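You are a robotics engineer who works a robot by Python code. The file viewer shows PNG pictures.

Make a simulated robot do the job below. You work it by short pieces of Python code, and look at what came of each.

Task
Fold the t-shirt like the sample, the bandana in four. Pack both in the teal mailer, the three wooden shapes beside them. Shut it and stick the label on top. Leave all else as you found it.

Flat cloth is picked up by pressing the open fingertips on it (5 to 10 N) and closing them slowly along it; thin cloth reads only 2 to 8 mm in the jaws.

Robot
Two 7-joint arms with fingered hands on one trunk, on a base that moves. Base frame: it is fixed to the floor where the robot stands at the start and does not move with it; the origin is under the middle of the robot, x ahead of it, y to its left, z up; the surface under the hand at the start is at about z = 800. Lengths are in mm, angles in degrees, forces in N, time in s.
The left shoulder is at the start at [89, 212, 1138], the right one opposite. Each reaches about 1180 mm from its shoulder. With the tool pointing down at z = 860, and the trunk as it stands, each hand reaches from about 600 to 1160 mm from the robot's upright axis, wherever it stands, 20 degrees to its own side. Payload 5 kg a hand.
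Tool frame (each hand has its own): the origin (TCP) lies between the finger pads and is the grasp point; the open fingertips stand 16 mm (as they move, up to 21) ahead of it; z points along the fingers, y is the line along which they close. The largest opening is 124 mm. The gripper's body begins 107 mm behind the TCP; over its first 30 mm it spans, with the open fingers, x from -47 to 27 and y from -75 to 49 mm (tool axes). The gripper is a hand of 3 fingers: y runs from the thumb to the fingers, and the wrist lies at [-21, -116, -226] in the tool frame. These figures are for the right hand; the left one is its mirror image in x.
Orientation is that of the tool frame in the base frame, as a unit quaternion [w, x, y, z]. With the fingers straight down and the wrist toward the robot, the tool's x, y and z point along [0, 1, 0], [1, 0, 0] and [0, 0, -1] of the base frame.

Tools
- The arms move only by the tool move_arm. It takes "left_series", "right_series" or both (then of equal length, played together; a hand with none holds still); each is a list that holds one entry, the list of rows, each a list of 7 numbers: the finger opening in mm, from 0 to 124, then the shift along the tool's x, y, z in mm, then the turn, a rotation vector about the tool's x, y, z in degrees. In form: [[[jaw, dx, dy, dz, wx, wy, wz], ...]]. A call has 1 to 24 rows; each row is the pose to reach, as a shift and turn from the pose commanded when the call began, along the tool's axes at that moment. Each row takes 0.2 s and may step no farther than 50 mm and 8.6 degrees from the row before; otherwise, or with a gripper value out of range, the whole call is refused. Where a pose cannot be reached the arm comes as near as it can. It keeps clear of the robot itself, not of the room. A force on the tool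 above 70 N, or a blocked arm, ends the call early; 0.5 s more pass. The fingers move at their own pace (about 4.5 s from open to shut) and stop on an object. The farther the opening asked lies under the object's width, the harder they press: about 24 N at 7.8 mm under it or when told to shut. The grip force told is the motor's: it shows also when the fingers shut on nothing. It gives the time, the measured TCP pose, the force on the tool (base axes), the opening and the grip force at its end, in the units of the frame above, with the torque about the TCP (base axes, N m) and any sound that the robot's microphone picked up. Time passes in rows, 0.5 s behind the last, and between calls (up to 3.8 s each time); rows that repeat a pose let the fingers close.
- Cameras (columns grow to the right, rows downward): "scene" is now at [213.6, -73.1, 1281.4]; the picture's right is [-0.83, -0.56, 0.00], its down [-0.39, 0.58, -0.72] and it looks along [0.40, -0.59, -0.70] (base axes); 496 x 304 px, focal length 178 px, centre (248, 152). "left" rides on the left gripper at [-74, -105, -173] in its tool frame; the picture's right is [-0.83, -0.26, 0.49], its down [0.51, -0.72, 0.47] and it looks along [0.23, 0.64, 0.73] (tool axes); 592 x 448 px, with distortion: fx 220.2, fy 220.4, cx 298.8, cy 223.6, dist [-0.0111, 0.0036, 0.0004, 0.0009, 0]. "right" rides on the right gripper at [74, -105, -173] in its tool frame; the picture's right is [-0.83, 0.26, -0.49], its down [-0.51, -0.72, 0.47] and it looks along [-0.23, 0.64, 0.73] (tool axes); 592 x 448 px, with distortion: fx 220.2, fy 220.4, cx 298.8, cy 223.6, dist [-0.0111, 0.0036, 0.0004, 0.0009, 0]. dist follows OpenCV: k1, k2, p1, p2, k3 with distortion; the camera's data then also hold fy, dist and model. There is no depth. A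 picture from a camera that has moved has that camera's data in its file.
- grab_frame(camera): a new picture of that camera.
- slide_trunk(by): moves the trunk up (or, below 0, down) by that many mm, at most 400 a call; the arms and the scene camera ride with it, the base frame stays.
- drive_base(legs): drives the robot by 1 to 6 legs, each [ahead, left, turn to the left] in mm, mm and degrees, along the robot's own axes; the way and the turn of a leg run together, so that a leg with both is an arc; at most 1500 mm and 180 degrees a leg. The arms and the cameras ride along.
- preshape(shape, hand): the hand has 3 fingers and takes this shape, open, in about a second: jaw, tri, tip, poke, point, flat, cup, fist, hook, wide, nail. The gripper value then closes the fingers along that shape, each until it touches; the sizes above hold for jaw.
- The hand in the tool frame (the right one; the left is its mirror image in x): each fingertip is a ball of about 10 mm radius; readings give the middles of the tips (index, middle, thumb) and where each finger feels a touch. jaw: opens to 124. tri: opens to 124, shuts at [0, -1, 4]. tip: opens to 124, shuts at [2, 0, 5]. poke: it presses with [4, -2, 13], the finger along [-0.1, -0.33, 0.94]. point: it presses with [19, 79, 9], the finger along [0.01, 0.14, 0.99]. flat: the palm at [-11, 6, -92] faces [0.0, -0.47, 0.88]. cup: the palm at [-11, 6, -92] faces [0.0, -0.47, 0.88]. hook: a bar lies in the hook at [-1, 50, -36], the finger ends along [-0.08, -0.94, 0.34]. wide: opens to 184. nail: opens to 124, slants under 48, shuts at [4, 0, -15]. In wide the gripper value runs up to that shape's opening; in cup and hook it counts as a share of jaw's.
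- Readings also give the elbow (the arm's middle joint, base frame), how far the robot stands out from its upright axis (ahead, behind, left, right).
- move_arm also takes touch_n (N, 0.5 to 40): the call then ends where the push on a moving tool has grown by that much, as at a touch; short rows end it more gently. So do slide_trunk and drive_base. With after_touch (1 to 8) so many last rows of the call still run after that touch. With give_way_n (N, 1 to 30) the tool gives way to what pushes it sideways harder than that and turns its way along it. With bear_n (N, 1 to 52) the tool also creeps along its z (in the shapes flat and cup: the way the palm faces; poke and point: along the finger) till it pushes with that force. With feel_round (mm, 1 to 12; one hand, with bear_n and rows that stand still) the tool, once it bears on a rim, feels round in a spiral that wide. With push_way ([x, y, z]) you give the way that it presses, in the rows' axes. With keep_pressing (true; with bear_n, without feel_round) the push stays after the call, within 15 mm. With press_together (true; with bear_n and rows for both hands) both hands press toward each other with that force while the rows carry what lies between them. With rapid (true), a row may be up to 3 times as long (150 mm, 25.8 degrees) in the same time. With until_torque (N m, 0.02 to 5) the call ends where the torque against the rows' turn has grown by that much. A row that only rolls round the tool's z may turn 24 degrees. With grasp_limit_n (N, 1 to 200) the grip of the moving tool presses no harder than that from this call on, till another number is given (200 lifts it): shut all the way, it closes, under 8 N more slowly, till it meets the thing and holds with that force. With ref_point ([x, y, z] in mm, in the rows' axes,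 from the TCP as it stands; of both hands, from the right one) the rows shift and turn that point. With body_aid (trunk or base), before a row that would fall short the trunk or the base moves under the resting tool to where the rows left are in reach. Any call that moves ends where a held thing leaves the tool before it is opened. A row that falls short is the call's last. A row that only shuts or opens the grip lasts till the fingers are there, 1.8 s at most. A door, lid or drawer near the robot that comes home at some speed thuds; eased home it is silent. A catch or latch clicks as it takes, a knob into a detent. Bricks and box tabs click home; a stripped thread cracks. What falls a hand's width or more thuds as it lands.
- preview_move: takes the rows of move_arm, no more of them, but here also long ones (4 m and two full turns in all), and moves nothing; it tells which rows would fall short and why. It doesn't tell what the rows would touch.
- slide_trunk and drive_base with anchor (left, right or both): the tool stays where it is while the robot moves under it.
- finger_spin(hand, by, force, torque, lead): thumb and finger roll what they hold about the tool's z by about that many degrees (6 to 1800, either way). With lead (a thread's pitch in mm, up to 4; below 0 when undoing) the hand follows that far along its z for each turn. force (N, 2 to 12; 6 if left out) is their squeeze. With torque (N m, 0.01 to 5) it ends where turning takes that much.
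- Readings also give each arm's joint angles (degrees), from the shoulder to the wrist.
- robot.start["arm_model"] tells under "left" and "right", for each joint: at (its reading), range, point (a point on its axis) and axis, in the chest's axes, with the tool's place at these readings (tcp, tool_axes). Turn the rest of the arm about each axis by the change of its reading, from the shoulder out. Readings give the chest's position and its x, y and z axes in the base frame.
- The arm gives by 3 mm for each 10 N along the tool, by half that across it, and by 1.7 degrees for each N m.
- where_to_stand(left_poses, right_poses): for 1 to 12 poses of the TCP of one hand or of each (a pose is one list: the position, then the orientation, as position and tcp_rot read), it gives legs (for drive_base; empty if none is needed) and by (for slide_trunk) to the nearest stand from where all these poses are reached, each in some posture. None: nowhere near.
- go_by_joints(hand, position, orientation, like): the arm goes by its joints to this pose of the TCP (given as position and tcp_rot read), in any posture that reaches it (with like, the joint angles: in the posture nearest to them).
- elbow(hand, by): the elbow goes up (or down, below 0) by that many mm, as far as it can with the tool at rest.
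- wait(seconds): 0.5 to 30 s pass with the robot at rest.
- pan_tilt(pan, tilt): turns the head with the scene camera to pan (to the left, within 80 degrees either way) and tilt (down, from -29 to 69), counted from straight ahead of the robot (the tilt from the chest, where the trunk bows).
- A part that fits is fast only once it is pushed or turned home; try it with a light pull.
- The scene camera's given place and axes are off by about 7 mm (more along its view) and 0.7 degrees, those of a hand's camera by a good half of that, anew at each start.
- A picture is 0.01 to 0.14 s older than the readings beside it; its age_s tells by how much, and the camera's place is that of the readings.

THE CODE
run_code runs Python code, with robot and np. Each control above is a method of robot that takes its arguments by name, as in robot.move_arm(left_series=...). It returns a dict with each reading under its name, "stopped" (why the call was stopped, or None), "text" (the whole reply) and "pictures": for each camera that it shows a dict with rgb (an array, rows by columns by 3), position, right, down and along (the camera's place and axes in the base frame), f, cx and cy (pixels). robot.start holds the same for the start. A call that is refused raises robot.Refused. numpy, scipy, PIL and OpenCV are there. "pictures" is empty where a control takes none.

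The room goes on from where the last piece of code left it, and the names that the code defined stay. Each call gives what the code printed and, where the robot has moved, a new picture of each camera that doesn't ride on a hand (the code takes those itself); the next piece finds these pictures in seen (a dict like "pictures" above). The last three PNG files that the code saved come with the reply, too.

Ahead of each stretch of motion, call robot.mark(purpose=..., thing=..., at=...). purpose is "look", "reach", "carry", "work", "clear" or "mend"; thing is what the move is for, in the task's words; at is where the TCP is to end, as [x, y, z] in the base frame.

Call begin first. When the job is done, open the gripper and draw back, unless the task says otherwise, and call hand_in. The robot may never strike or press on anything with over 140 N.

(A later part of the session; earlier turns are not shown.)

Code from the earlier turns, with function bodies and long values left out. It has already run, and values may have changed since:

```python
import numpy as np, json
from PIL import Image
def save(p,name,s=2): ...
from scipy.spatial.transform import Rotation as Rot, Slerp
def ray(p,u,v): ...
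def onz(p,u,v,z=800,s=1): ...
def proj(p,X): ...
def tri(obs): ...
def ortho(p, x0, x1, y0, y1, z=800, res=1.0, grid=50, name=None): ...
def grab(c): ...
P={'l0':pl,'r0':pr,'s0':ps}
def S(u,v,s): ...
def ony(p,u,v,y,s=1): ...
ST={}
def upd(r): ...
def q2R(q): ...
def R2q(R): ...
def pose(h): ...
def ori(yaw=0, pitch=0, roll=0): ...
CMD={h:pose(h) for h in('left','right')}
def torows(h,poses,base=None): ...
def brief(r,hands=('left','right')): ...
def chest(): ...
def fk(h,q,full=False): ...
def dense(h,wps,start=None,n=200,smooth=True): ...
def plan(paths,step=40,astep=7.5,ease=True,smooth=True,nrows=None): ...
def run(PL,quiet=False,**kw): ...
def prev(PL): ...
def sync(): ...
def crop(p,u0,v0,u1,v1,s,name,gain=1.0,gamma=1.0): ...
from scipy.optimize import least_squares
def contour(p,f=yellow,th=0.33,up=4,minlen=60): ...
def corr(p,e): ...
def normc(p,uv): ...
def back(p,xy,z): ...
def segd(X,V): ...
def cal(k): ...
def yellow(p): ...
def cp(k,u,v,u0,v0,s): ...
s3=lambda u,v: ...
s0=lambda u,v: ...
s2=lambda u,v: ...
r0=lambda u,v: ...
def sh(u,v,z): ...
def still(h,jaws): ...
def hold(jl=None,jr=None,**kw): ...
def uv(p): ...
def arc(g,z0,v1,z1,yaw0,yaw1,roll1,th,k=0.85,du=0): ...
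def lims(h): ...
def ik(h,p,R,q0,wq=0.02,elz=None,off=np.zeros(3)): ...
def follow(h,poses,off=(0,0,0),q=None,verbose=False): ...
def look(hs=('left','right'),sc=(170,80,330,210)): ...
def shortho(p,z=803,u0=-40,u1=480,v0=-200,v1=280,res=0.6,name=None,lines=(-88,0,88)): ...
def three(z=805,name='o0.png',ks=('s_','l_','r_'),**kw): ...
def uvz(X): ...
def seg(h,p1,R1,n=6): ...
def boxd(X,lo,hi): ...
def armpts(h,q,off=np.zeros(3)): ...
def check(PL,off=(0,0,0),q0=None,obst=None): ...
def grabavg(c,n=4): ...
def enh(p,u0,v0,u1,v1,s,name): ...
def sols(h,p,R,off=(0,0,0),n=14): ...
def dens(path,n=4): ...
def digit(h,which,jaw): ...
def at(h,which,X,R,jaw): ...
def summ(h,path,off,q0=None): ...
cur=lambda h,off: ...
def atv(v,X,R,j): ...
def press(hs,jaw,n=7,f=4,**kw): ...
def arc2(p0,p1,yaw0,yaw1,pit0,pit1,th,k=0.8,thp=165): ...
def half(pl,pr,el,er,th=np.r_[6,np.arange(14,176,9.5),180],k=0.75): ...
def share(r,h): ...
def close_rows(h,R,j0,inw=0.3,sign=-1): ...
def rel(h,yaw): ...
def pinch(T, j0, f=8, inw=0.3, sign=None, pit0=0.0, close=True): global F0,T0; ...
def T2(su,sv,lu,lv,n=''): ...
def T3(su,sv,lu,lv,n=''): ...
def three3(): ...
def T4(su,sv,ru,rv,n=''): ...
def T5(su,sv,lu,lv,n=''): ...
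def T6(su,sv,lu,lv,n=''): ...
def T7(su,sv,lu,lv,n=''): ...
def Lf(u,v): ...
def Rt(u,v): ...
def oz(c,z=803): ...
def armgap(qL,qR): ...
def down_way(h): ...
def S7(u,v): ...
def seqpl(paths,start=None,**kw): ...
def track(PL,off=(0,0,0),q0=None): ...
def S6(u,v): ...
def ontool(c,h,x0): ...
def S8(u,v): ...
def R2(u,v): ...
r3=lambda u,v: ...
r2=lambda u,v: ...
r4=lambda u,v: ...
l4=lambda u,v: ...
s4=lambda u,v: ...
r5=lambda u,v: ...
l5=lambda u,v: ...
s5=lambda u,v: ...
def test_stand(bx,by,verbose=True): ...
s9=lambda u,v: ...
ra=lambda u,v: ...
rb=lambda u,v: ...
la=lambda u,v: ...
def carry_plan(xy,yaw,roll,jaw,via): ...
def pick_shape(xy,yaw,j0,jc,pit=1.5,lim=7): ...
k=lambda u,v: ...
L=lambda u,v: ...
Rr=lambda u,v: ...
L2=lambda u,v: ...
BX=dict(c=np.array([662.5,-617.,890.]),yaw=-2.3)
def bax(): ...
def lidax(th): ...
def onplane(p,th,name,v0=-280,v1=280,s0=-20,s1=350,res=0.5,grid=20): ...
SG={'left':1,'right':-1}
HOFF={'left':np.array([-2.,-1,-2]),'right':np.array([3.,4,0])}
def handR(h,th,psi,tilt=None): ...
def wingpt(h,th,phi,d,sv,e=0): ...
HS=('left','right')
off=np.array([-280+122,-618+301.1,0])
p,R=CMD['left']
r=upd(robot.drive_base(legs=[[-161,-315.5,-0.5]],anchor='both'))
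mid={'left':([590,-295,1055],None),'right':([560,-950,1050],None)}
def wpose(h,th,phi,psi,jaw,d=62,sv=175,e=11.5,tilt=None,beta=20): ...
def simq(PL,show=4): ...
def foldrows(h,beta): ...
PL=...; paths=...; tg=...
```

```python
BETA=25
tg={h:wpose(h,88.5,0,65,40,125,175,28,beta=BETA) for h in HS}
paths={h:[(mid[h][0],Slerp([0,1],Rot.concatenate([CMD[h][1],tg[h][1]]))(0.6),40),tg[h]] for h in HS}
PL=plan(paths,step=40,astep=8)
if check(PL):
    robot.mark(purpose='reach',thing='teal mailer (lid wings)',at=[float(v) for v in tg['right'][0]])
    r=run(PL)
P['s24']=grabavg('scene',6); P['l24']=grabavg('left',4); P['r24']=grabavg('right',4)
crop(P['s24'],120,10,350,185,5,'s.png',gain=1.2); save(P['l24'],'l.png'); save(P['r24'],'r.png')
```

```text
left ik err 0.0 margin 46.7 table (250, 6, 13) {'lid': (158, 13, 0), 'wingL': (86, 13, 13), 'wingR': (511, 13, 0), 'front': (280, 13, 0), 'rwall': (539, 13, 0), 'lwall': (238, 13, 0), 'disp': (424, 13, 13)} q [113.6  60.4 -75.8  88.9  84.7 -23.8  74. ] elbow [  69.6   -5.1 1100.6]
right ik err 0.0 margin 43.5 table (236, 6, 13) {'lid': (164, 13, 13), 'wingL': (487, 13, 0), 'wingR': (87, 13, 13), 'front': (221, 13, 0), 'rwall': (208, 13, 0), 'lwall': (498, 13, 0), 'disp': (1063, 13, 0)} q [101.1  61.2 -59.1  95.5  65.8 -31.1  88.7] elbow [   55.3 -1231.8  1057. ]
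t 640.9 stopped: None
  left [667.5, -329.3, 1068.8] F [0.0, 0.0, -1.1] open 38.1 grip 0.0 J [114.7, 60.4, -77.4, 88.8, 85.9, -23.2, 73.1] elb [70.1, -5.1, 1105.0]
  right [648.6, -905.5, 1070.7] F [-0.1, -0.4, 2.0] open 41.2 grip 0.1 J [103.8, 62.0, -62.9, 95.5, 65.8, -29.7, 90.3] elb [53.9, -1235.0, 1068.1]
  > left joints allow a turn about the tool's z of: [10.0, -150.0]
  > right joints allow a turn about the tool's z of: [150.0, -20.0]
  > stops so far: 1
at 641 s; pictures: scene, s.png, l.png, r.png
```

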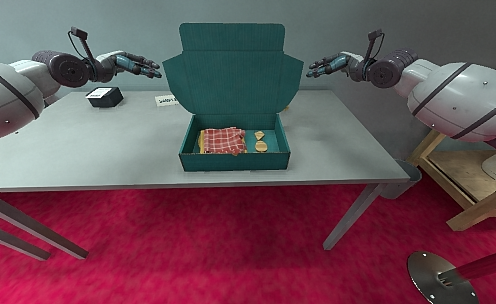

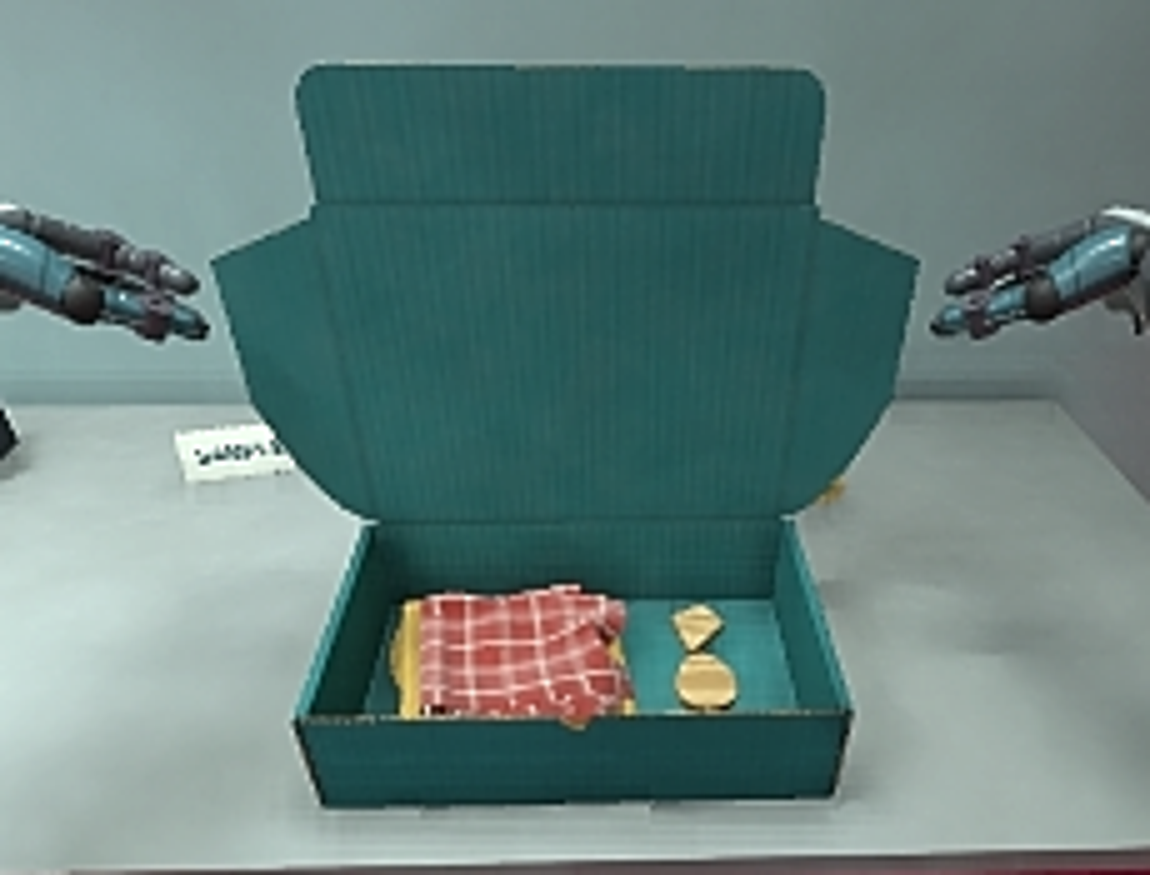

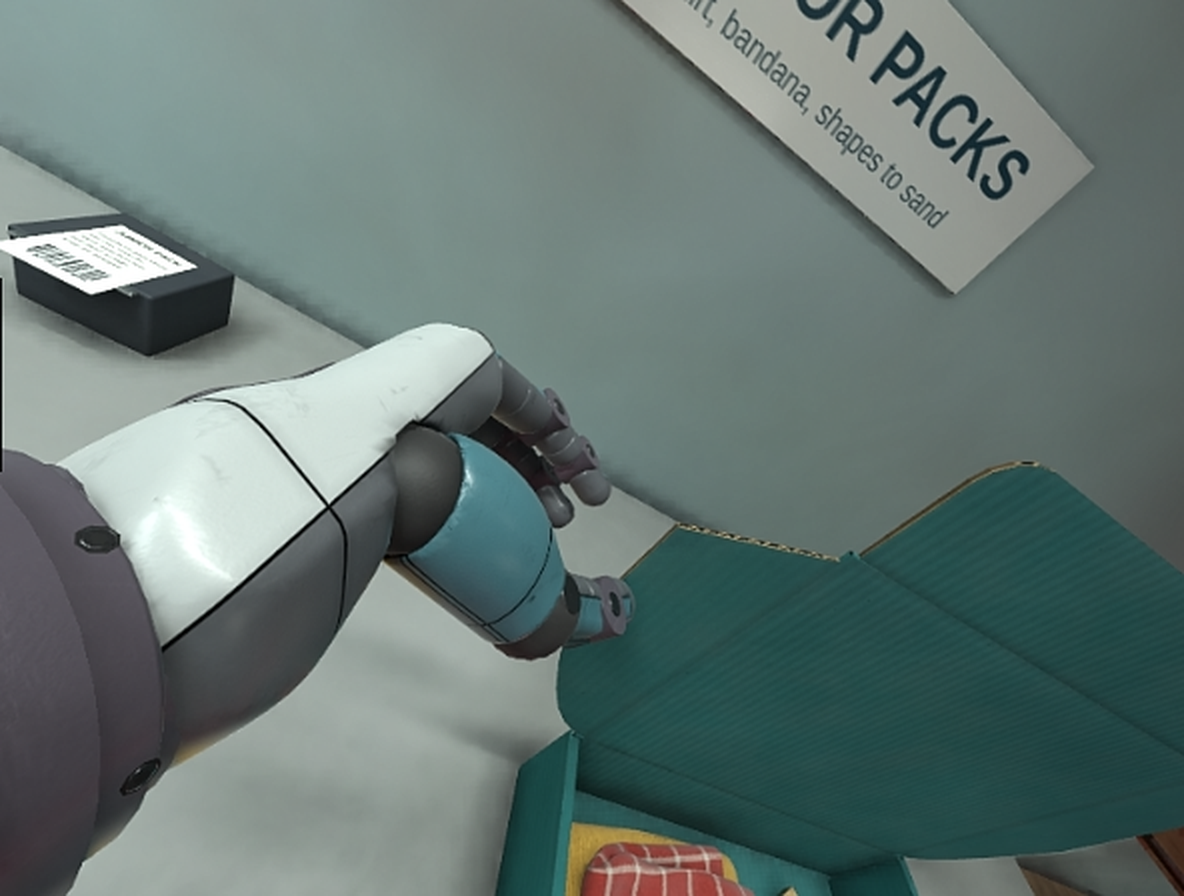

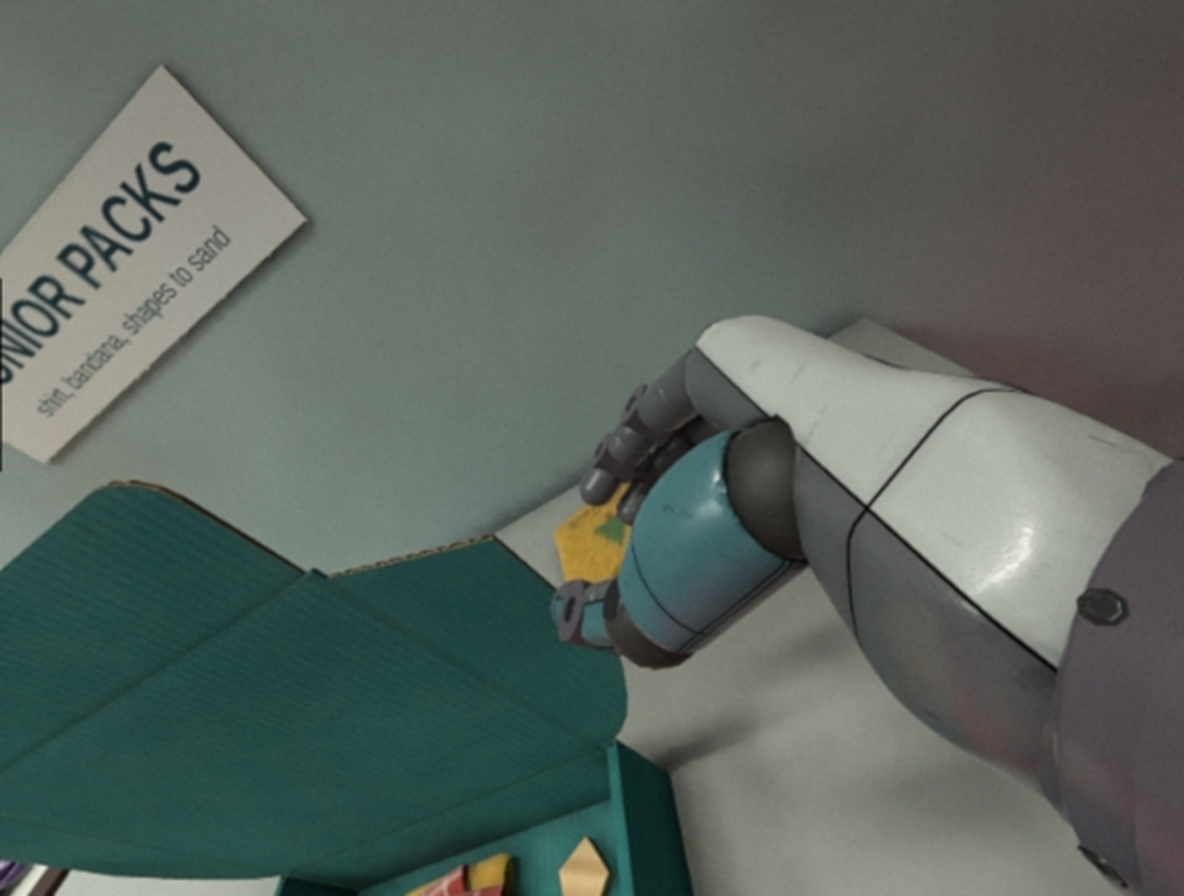

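```python
from PIL import ImageDraw
WOUT=[(0,0),(12,3),(25,10),(35,22),(45,40),(60,70),(80,108),(80,213),(0,243)]
def lidlines(th,phL,phR,fl,off=np.zeros(3)):
    s,l,n=lidax(th); c=BX['c']+off; f,_,u=bax(); Ls=[]
    Ls.append([c+176*l,c+176*l+250*s,c-176*l+250*s,c-176*l,c+176*l])
    for sg,ph in((1,phL),(-1,phR)):
        a=np.radians(ph); Ls.append([c+sg*176*l+sv*s+d*(np.cos(a)*sg*l-np.sin(a)*n) for d,sv in WOUT])
    a=np.radians(fl); w=np.cos(a)*s-np.sin(a)*n
    Ls.append([c+250*s+v*l+d*w for v,d in[(171,0),(170,64),(156,78),(-156,78),(-170,64),(-171,0)]])
    Ls.append([c+189*l,c+189*l-255*f,c-189*l-255*f,c-189*l])
    Ls.append([c+189*l-255*f,c+189*l-255*f-88*u,c-189*l-255*f-88*u,c-189*l-255*f])
    return Ls
def overlay(k,name,Ls,s=2,box=None,gain=1.3):
    p=cal(k); a=np.clip(p['rgb']*gain,0,255).astype(np.uint8); u0=v0=0
    if box: u0,v0,u1,v1=box; a=a[v0:v1,u0:u1]
    im=Image.fromarray(a).resize((a.shape[1]*s,a.shape[0]*s),Image.BICUBIC); dr=ImageDraw.Draw(im)
    for L_ in Ls:
        for A_,B_ in zip(L_,L_[1:]):
            uv=proj(p,np.linspace(A_,B_,12)); uv=(uv-[u0,v0]+0.5)*s-0.5
            if np.isfinite(uv).all() and np.abs(uv).max()<1e4: dr.line([tuple(x) for x in uv],fill=(255,60,255),width=1)
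    im.save(name)
c2=lambda k,u,v: cp(k,u,v,0,0,2)
print('L wing',tri([c2('l23',510,267),c2('l24',677,524)]),wingpt('left',88.5,0,80,213))
print('L lid',tri([c2('l23',616,180),c2('l24',851,551)]),wingpt('left',88.5,0,0,250))
print('R wing',tri([cp('r23',508,1068,380,0,6),c2('r24',495,536)]),tri([rb(508,1068),c2('r24',495,536)]),wingpt('right',88.5,0,80,213))
print('R lid',tri([rb(483,662),c2('r24',313,570)]),wingpt('right',88.5,0,0,250))
overlay('l24','l.png',lidlines(88.5,0,0,0,HOFF['left'])); overlay('r24','r.png',lidlines(88.5,0,0,0,HOFF['right'])); overlay('s24','s.png',lidlines(88.5,0,0,0),5,(120,10,350,185))
```

```text
L wing (array([ 667.1, -356.6, 1101.5]), [0.05979863638182102, 0.059798636381798206]) [ 665.2 -363.5 1100.9]
L lid (array([ 663.5, -431.6, 1137.5]), [0.12310847796649864, 0.12310847796675053]) [ 661.  -443.4 1137.9]
R wing (array([ 650.3, -869.6, 1105.3]), [2.4633811782976487, 2.4633811782974506]) (array([ 647.6, -872. , 1106.6]), [1.7163721510245682, 1.7163721510241898]) [ 649.7 -870.1 1102.9]
R lid (array([ 651.5, -793.1, 1141.4]), [2.5875135807880665, 2.587513580788272]) [ 651.9 -790.1 1139.9]
at 641 s; pictures: l.png, r.png, s.png
```

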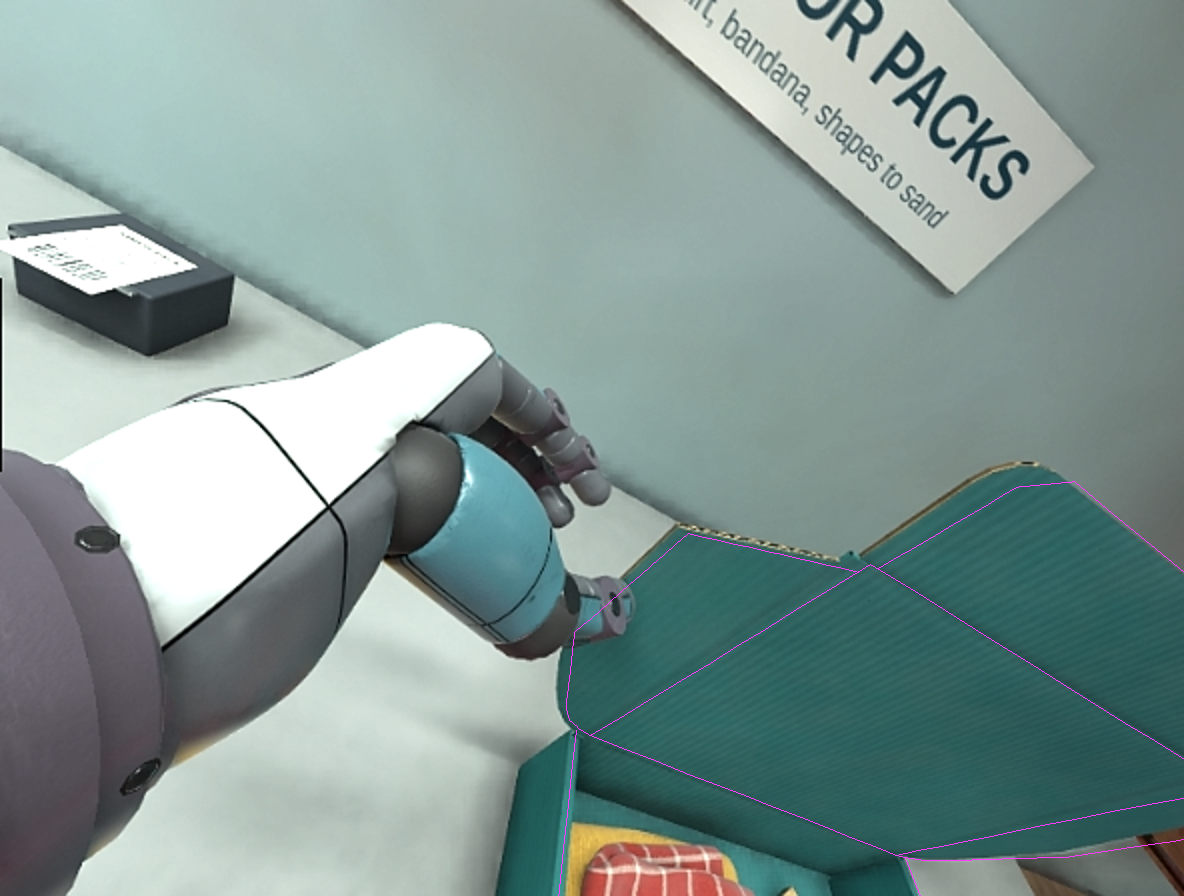

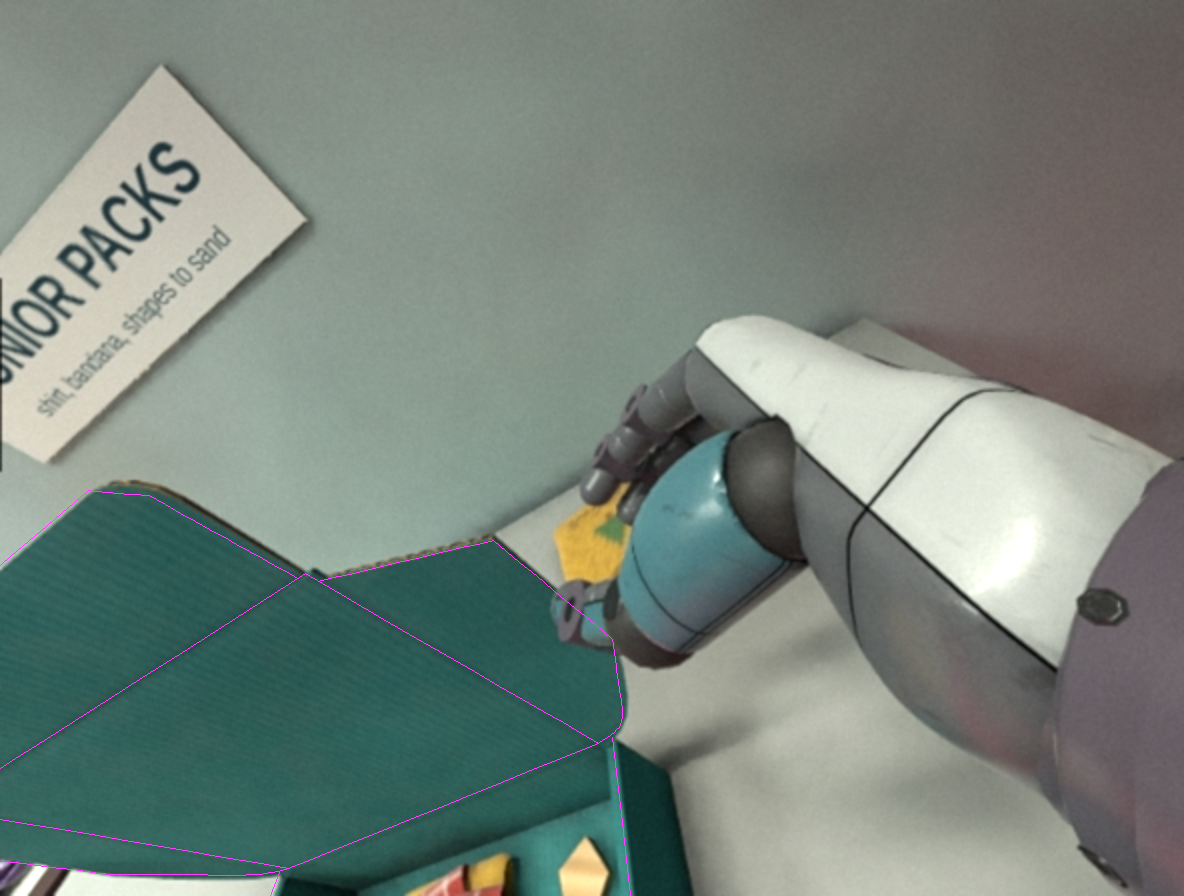

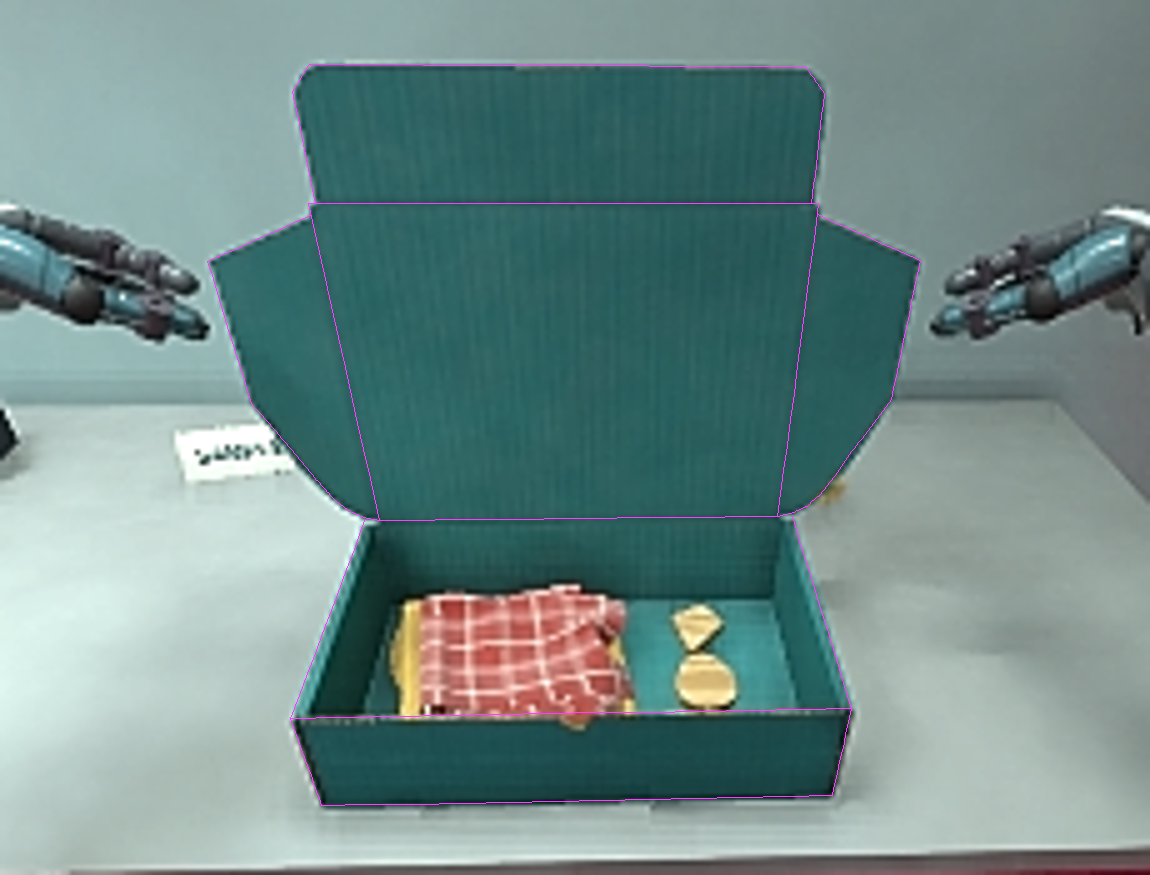

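```python
HOFF={'left':np.array([0.,6,-2]),'right':np.array([2.,3,1])}
def fold_pose(h,ph,th=88.5,jaw=None,psi=None,e=11.5,d=None):
    ps=np.interp(ph,[0,35,55,130],[62,27,20,20]) if psi is None else psi
    j=np.interp(ph,[0,60,125],[6,6,28]) if jaw is None else jaw
    return wpose(h,th,ph,ps,j,np.interp(ph,[0,45,80],[64,64,60]) if d is None else d,175,e,tilt=88.5,beta=BETA)
sync()
robot.mark(purpose='work',thing='teal mailer (lid wings)',at=[float(v) for v in fold_pose('right',120)[0]])
E1={h:[wpose(h,88.5,0,65,j,d,175,e,beta=BETA) for d,j,e in ((112,40,28),(95,36,26),(80,30,24),(70,24,21),(66,18,18),(64,12,15))]+[fold_pose(h,0)]*3 for h in HS}
r=run(E1); F0={h:np.array(r[h+'_wrist_force']) for h in HS}; T0={h:np.array(r[h+'_torque']) for h in HS}
print(r.get('left_touch'),r.get('right_touch'))
if not r['stopped']:
    r=run({h:[fold_pose(h,ph) for ph in (3,8,14,20,26,32,38,43,46,46)] for h in HS})
    print(r.get('left_touch'),r.get('right_touch'),r['left_torque'],r['right_torque'])
P['s25']=grabavg('scene',3); P['l25']=grabavg('left',2); P['r25']=grabavg('right',2)
overlay('l25','l.png',lidlines(88.5,46,46,0,HOFF['left'])); overlay('r25','r.png',lidlines(88.5,46,46,0,HOFF['right'])); overlay('s25','s.png',lidlines(88.5,46,46,0),5,(120,10,350,185))
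```

```text
t 643.8 stopped: None
  left [666.1, -376.1, 1068.0] F [-0.3, -0.5, -0.9] open 8.7 grip 10.6 J [113.6, 58.3, -76.3, 93.8, 62.4, -25.8, 97.7] elb [84.1, -15.1, 1098.0]
  right [650.1, -851.8, 1071.1] F [0.4, -0.5, 2.2] open 5.9 grip 0.0 J [102.3, 57.9, -60.9, 99.5, 50.4, -35.5, 104.9] elb [78.0, -1215.9, 1053.0]
  > left_touch: [[-7.2, 2.0, -0.1], [16.1, 6.8, 1.4], [-1.9, -2.7, 6.4]]
  > right_touch: [-, [-17.1, 4.8, 2.2], -]
  > left joints allow a turn about the tool's z of: [340.0, -150.0]
  > right joints allow a turn about the tool's z of: [130.0, -360.0]
  > stops so far: 1
[[-7.2, 2.0, -0.1], [16.1, 6.8, 1.4], [-1.9, -2.7, 6.4]] [None, [-17.1, 4.8, 2.2], None]
t 646.3 stopped: None
  left [621.5, -390.6, 1067.8] F [1.0, 2.6, -0.4] open 7.6 grip 6.1 J [105.9, 50.9, -67.9, 112.7, 14.6, -78.3, 148.1] elb [121.9, -53.8, 1052.1]
  right [605.8, -833.3, 1070.4] F [0.1, -4.3, 0.9] open 5.3 grip 0.0 J [97.9, 46.7, -57.7, 115.1, 9.4, -87.4, 143.7] elb [134.0, -1155.0, 1004.0]
  > left_touch: [[-7.4, 15.4, -22.4], [17.0, 9.1, 2.6], [-3.4, -4.0, 8.0]]
  > right_touch: [-, [-18.0, 6.0, 0.8], [2.7, -7.3, 8.0]]
  > left joints allow a turn about the tool's z of: [100.0, -80.0]
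  > right joints allow a turn about the tool's z of: [70.0, -360.0]
  > stops so far: 1
[[-7.4, 15.4, -22.4], [17.0, 9.1, 2.6], [-3.4, -4.0, 8.0]] [None, [-18.0, 6.0, 0.8], [2.7, -7.3, 8.0]] [0.04, -0.13, 0.01] [-0.01, 0.23, 0.25]
at 647 s; pictures: scene, l.png, r.png, s.png
```

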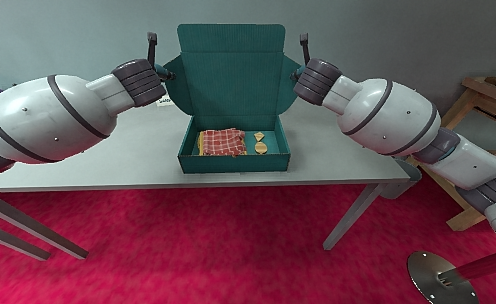

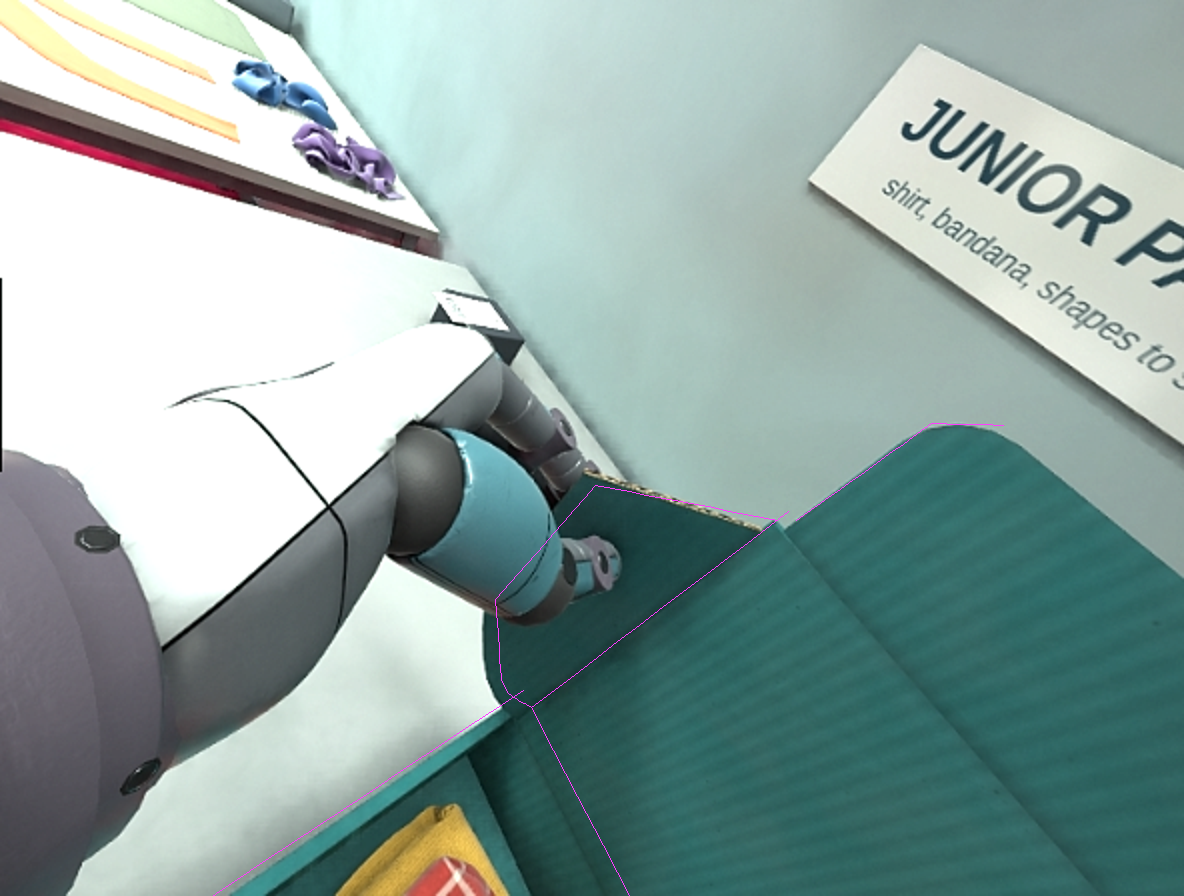

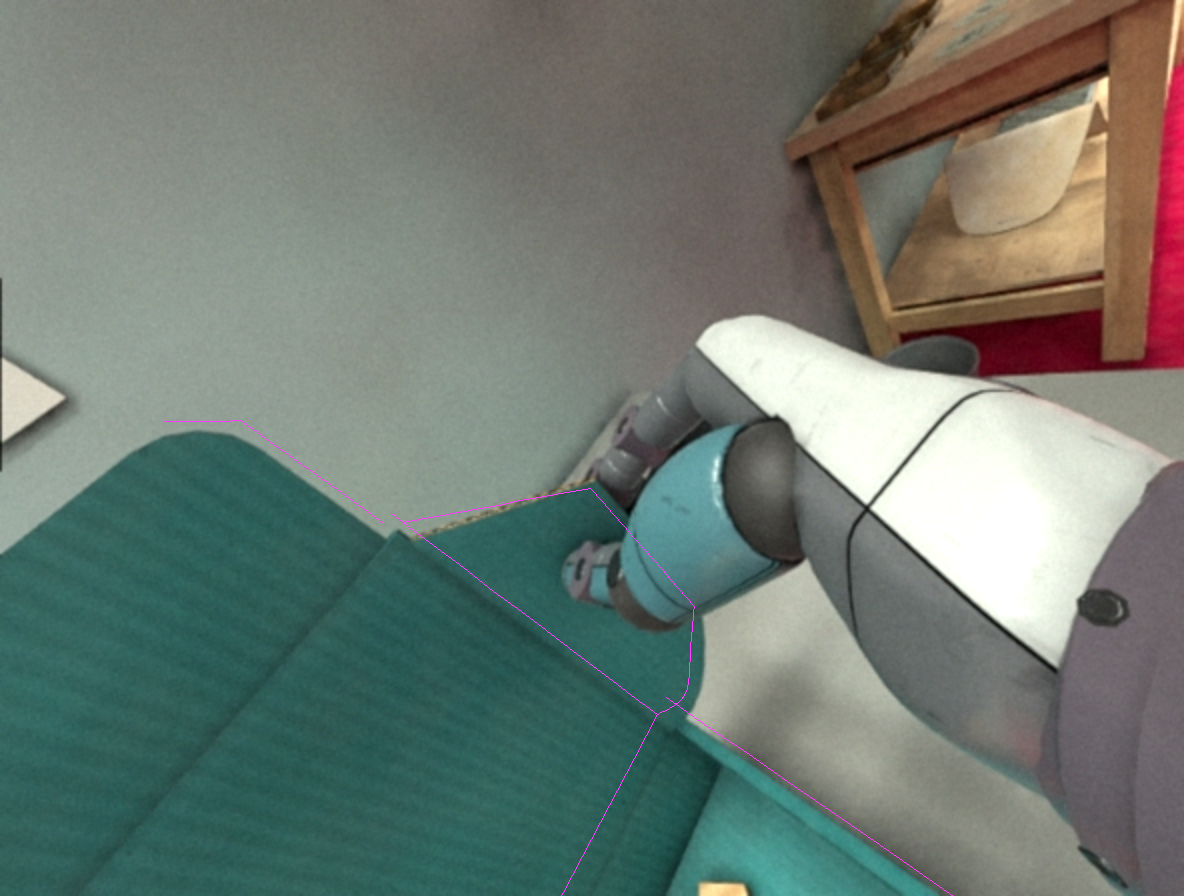

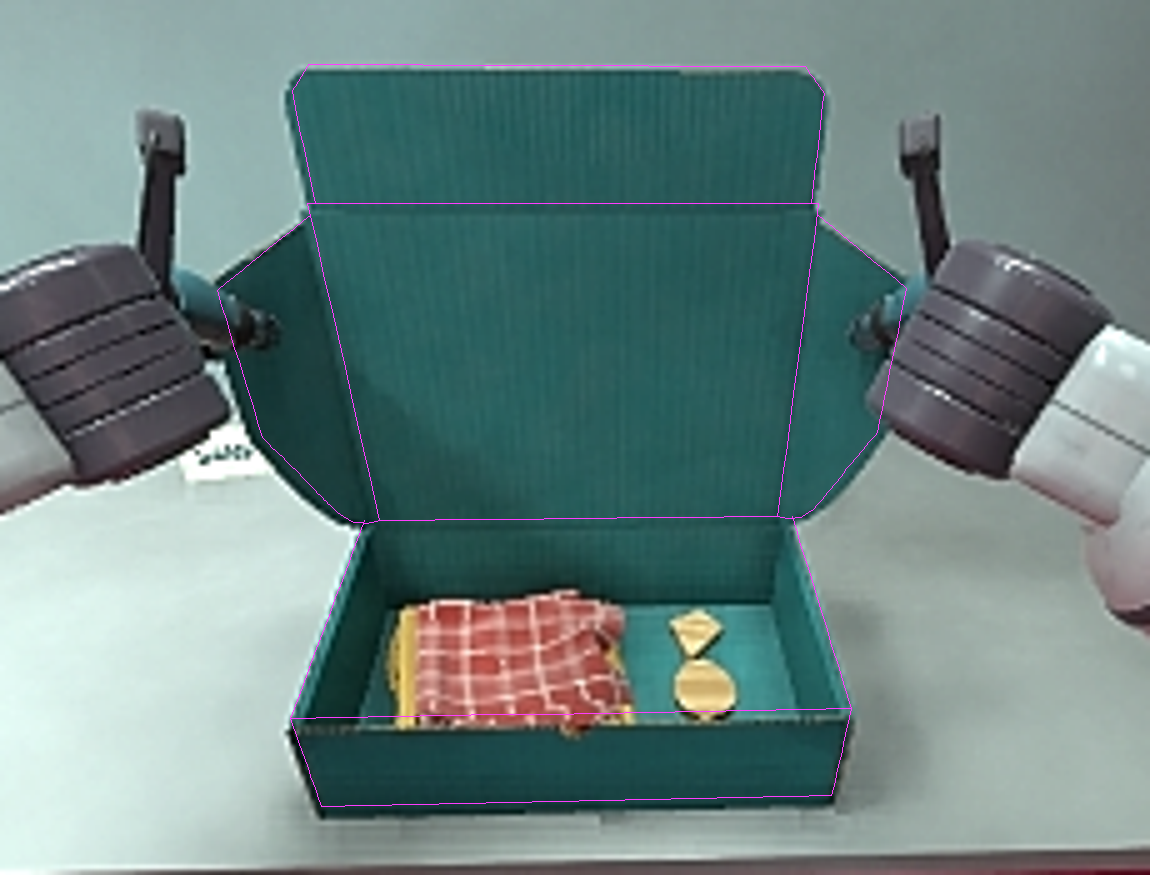

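```python
def mpts(x):
    cx,cy,yaw,th,pl,pr,fl=x; a=np.radians(yaw); f=np.array([np.cos(a),np.sin(a),0]); l=np.array([-np.sin(a),np.cos(a),0]); u=np.array([0,0,1.])
    t=np.radians(th); s=-f*np.cos(t)+u*np.sin(t); n=f*np.sin(t)+u*np.cos(t); c=np.array([cx,cy,890.])
    M={}
    for nm,sg,ph in(('L',1,pl),('R',-1,pr)):
        b=np.radians(ph); w=np.cos(b)*sg*l-np.sin(b)*n
        M['F'+nm]=c+sg*189*l-255*f-u; M['F'+nm+'b']=c+sg*189*l-255*f-89*u; M['B'+nm]=c+sg*189*l-u; M['B'+nm+'b']=c+sg*189*l-89*u
        M['lid'+nm]=c+sg*179*l+250*s; M['w'+nm]=c+sg*176*l+213*s+80*w; M['w'+nm+'2']=c+sg*176*l+108*s+80*w
        b=np.radians(fl); w=np.cos(b)*s-np.sin(b)*n
        M['f'+nm]=c+sg*165*l+250*s+73*w; M['f0'+nm]=c+sg*171*l+250*s
    return M
X=np.array([662.5,-618.5,-2.3,88.5,0,0,0])
def fitbox(obs,x0=None,prior=(0.01,0.01,0.02,0.005,0.005,0.005,0.005),setit=True):
    global X
    x0=np.array(X if x0 is None else x0,float); CO={'s':np.zeros(3),'l':HOFF['left'],'r':HOFF['right']}
    def res(x):
        M=mpts(x); e=[]
        for k,(u0,v0,sc),d in obs:
            p=cal(k)
            for nm,(u,v) in d.items():
                e+=list(proj(p,M[nm]+CO[k[0]])[0]-[(u+0.5)/sc-0.5+u0,(v+0.5)/sc-0.5+v0])
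        return np.r_[e,(x-x0)*np.array(prior)]
    s=least_squares(res,x0,loss='soft_l1'); e=res(s.x)[:-7].reshape(-1,2)
    print('cx cy yaw th phL phR flap',s.x,'res',np.round(np.linalg.norm(e,axis=1),1))
    if setit: X=s.x; BX['c']=np.array([X[0],X[1],890.]); BX['yaw']=X[2]
    return s.x
fitbox([('s24',(120,10,5),dict(FL=(293,721),FR=(853,712),FLb=(322,808),FRb=(835,797),BL=(362,520),BR=(794,517),lidL=(309,206),lidR=(820,206),wL=(212,260),wR=(921,261))),('l24',(0,0,2),dict(wL=(677,524),lidL=(851,551))),('r24',(0,0,2),dict(wR=(495,536),lidR=(313,570)))])
fitbox([('s25',(120,10,5),dict(FL=(289,731),FR=(851,721),FLb=(320,817),FRb=(834,805),BL=(358,525),BR=(793,522),lidL=(303,210),lidR=(817,210))),('l25',(0,0,2),dict(wL=(583,470),lidL=(774,519))),('r25',(0,0,2),dict(wR=(597,483),lidR=(398,530)))],x0=[655,-617,-2.3,88,40,40,0])
```

```text
cx cy yaw th phL phR flap [ 661.5 -619.2   -2.4   89.     0.4   -0.9    0. ] res [0.4 0.3 0.1 0.5 0.9 0.3 0.9 1.  0.6 0.3 0.2 1.8 0.1 1.8]
cx cy yaw th phL phR flap [ 653.7 -616.2   -1.9   88.5   38.    41.1    0. ] res [0.5 0.8 0.4 0.2 0.8 0.3 1.3 1.3 0.5 6.2 0.5 7.8]
at 647 s; pictures: none, as the robot has not moved
```

```python
def fold_pose(h,ph,th=88.5,jaw=None,psi=None,e=11.5,d=None):
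    ps=np.interp(ph,[40,55,72,110],[22,11,11,20]) if psi is None else psi
    j=np.interp(ph,[0,84,125],[6,6,28]) if jaw is None else jaw
    return wpose(h,th,ph,ps,j,np.interp(ph,[0,45,80],[64,64,60]) if d is None else d,175,e,tilt=88.5,beta=BETA)
for h in HS: print(CMD[h][0],fold_pose(h,40)[0],fold_pose(h,46)[0])
PL={h:[fold_pose(h,ph) for ph in (44,50,56,63,70,77,84,91,98,105,112,117,120,120,120)] for h in HS}
Q=simq(PL,7); print(track(PL)[0])
r=run(PL)
print(r.get('left_touch'),r.get('right_touch'),r['left_torque'],r['right_torque'])
P['s26']=grabavg('scene',3); P['l26']=grabavg('left',2); P['r26']=grabavg('right',2)
overlay('l26','l.png',lidlines(88.5,120,120,0,HOFF['left']),gain=1); overlay('r26','r.png',lidlines(88.5,120,120,0,HOFF['right']),gain=1); overlay('s26','s.png',lidlines(88.5,120,120,0),5,(120,10,350,185))
```

```text
[ 621.2 -392.4 1067.1] [ 617.  -387.  1067.2] [ 612.  -391.1 1067.1]
[ 605.7 -831.5 1070.1] [ 604.  -833.4 1070.2] [ 599.4 -829.  1070.1]
left max step [0.3 2.4 0.4 0.9 1.7 6.3 2. ]
    0 [105.9  50.9 -67.9 112.7  14.6 -78.3 148.1] [ 121.5  -53.4 1051.9]
    7 [106.4  44.5 -69.3 115.8  10.2 -95.6 153.4] [ 157.7  -92.1 1043.1]
    14 [106.6  42.7 -69.8 116.8  10.8 -92.6 152. ] [ 167.3 -103.8 1041.1]
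    15 [106.6  42.7 -69.8 116.8  10.8 -92.6 152. ] [ 167.3 -103.8 1041.1]
right max step [0.6 2.5 0.8 0.7 2.3 5.9 1.8]
    0 [ 97.9  46.7 -57.7 115.1   9.4 -87.4 143.7] [  134.  -1154.4  1004. ]
    7 [  99.3   39.2  -60.3  116.3    3.5 -103.5  147.9] [  173.2 -1104.8   993.9]
    14 [  99.6   37.2  -61.1  116.8    4.4 -100.4  146.6] [  182.6 -1090.7   991.7]
    15 [  99.6   37.2  -61.1  116.8    4.4 -100.4  146.6] [  182.6 -1090.7   991.7]
79.42957338073768
t 650.1 stopped: None
  left [586.3, -469.8, 1067.6] F [-0.2, 3.4, -0.6] open 26.9 grip 0.0 J [106.5, 42.5, -69.6, 116.7, 10.4, -93.2, 152.2] elb [168.1, -105.0, 1040.0]
  right [578.9, -748.2, 1069.7] F [-0.2, -5.0, 1.4] open 26.0 grip 0.1 J [99.2, 37.0, -60.6, 116.8, 3.9, -100.4, 146.3] elb [181.9, -1090.1, 989.1]
  > left_touch: [[-12.7, 24.9, 14.3], -, -]
  > right_touch: [[13.5, 22.4, 14.6], -, -]
  > left joints allow a turn about the tool's z of: [130.0, -60.0]
  > right joints allow a turn about the tool's z of: [50.0, -360.0]
  > stops so far: 1
[[-12.7, 24.9, 14.3], None, None] [[13.5, 22.4, 14.6], None, None] [-0.02, -0.1, 0.14] [0.12, 0.28, 0.11]
at 650 s; pictures: scene, l.png, r.png, s.png
```

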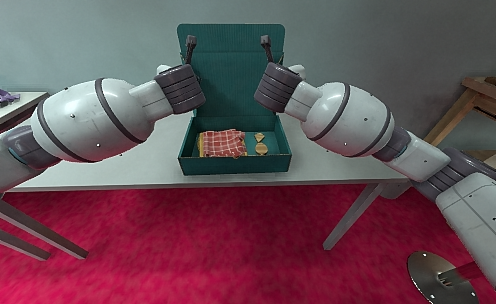

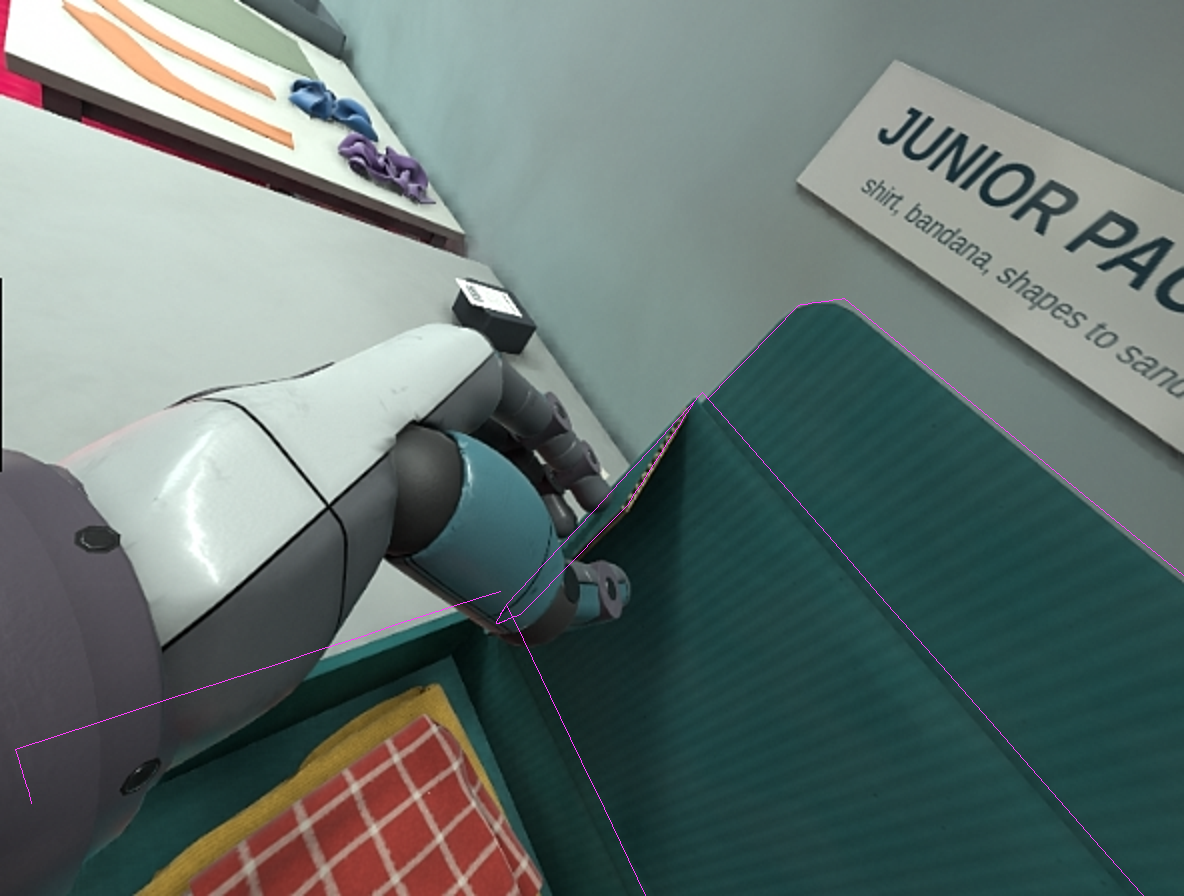

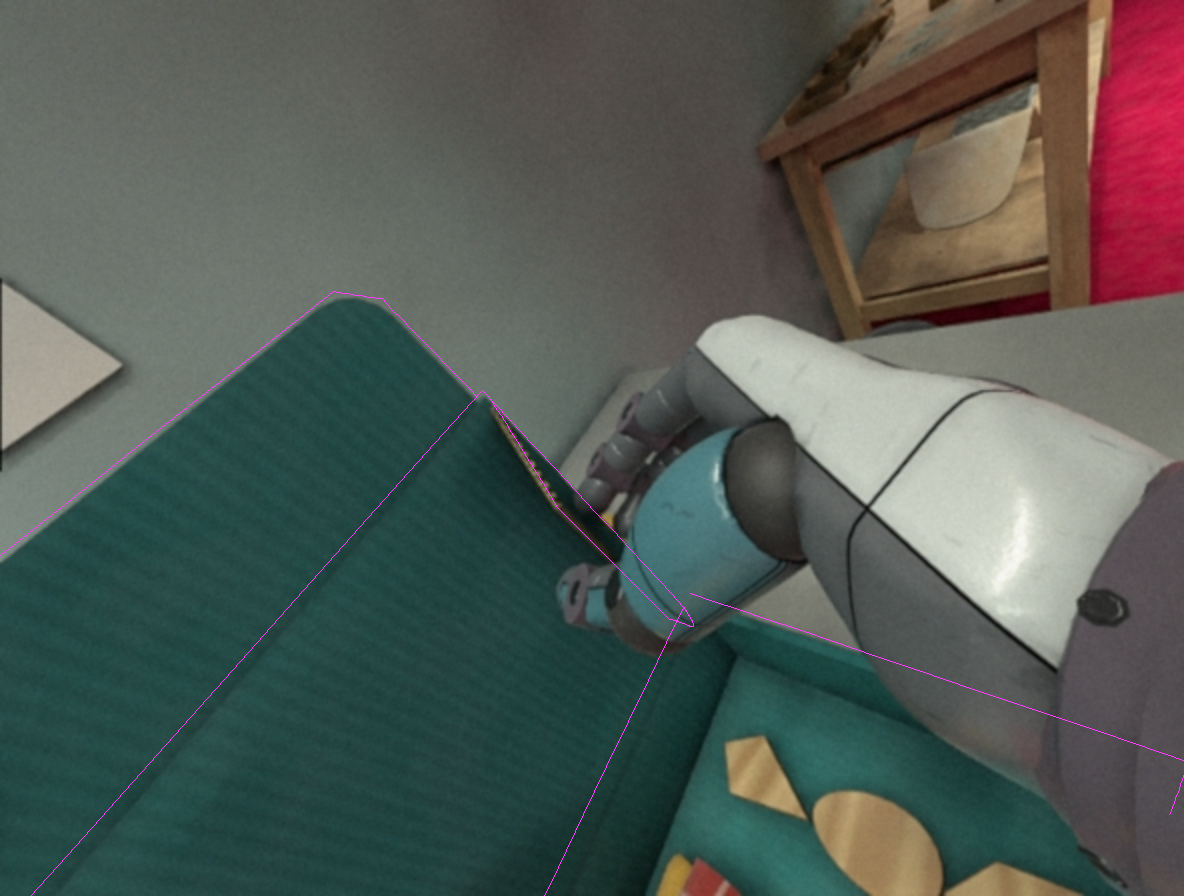

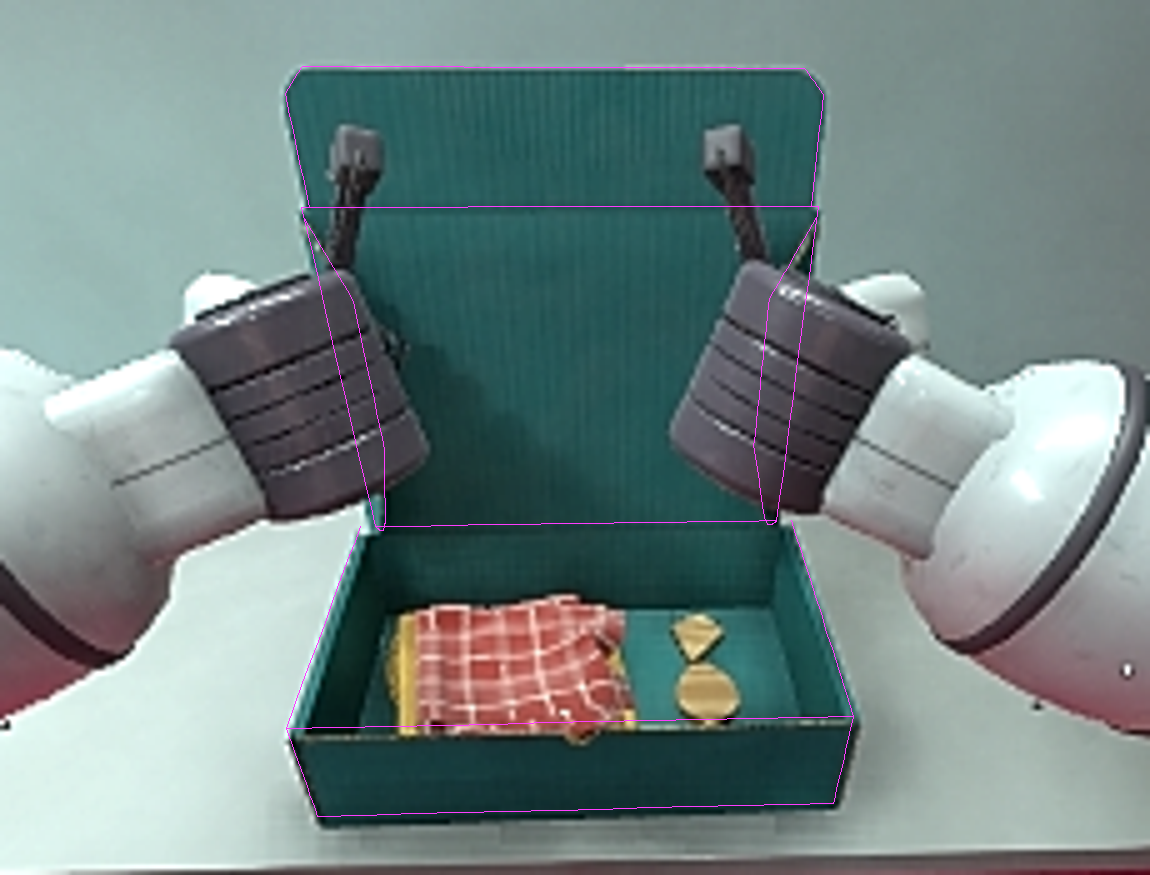

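```python
PL={h:[fold_pose(h,ph,jaw=26,psi=20) for ph in (116,108,100,93,90,90,90)] for h in HS}
r=run(PL)
print(r.get('left_touch'),r.get('right_touch'),r['left_torque'],r['right_torque'],r.get('left_mean force'),r.get('right_mean force'))
P['s27']=grabavg('scene',3); P['l27']=grabavg('left',2); P['r27']=grabavg('right',2)
overlay('l27','l.png',lidlines(88.5,90,90,0,HOFF['left']),gain=1); overlay('r27','r.png',lidlines(88.5,90,90,0,HOFF['right']),gain=1); overlay('s27','s.png',lidlines(88.5,90,90,0),5,(120,10,350,185))
```

```text
t 651.7 stopped: None
  left [584.3, -440.0, 1066.2] F [0.0, 0.8, -0.2] open 25.5 grip 0.2 J [106.2, 46.3, -69.2, 117.7, 11.7, -90.3, 151.7] elb [147.8, -81.0, 1043.7]
  right [575.0, -777.9, 1069.0] F [-0.3, -1.6, 1.9] open 26.0 grip 0.1 J [98.5, 40.8, -59.6, 118.3, 5.5, -98.3, 146.3] elb [164.1, -1115.9, 992.1]
  > left_touch: [[-8.4, 14.9, 6.6], -, -]
  > right_touch: [[9.4, 14.2, 6.4], -, -]
  > left joints allow a turn about the tool's z of: [120.0, -60.0]
  > right joints allow a turn about the tool's z of: [50.0, -360.0]
  > stops so far: 1
[[-8.4, 14.9, 6.6], None, None] [[9.4, 14.2, 6.4], None, None] [0.0, -0.12, 0.06] [0.08, 0.26, 0.11] [-0.05, 0.77, -0.11] [-0.21, -1.82, 1.93]
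at 652 s; pictures: scene, l.png, r.png, s.png
```

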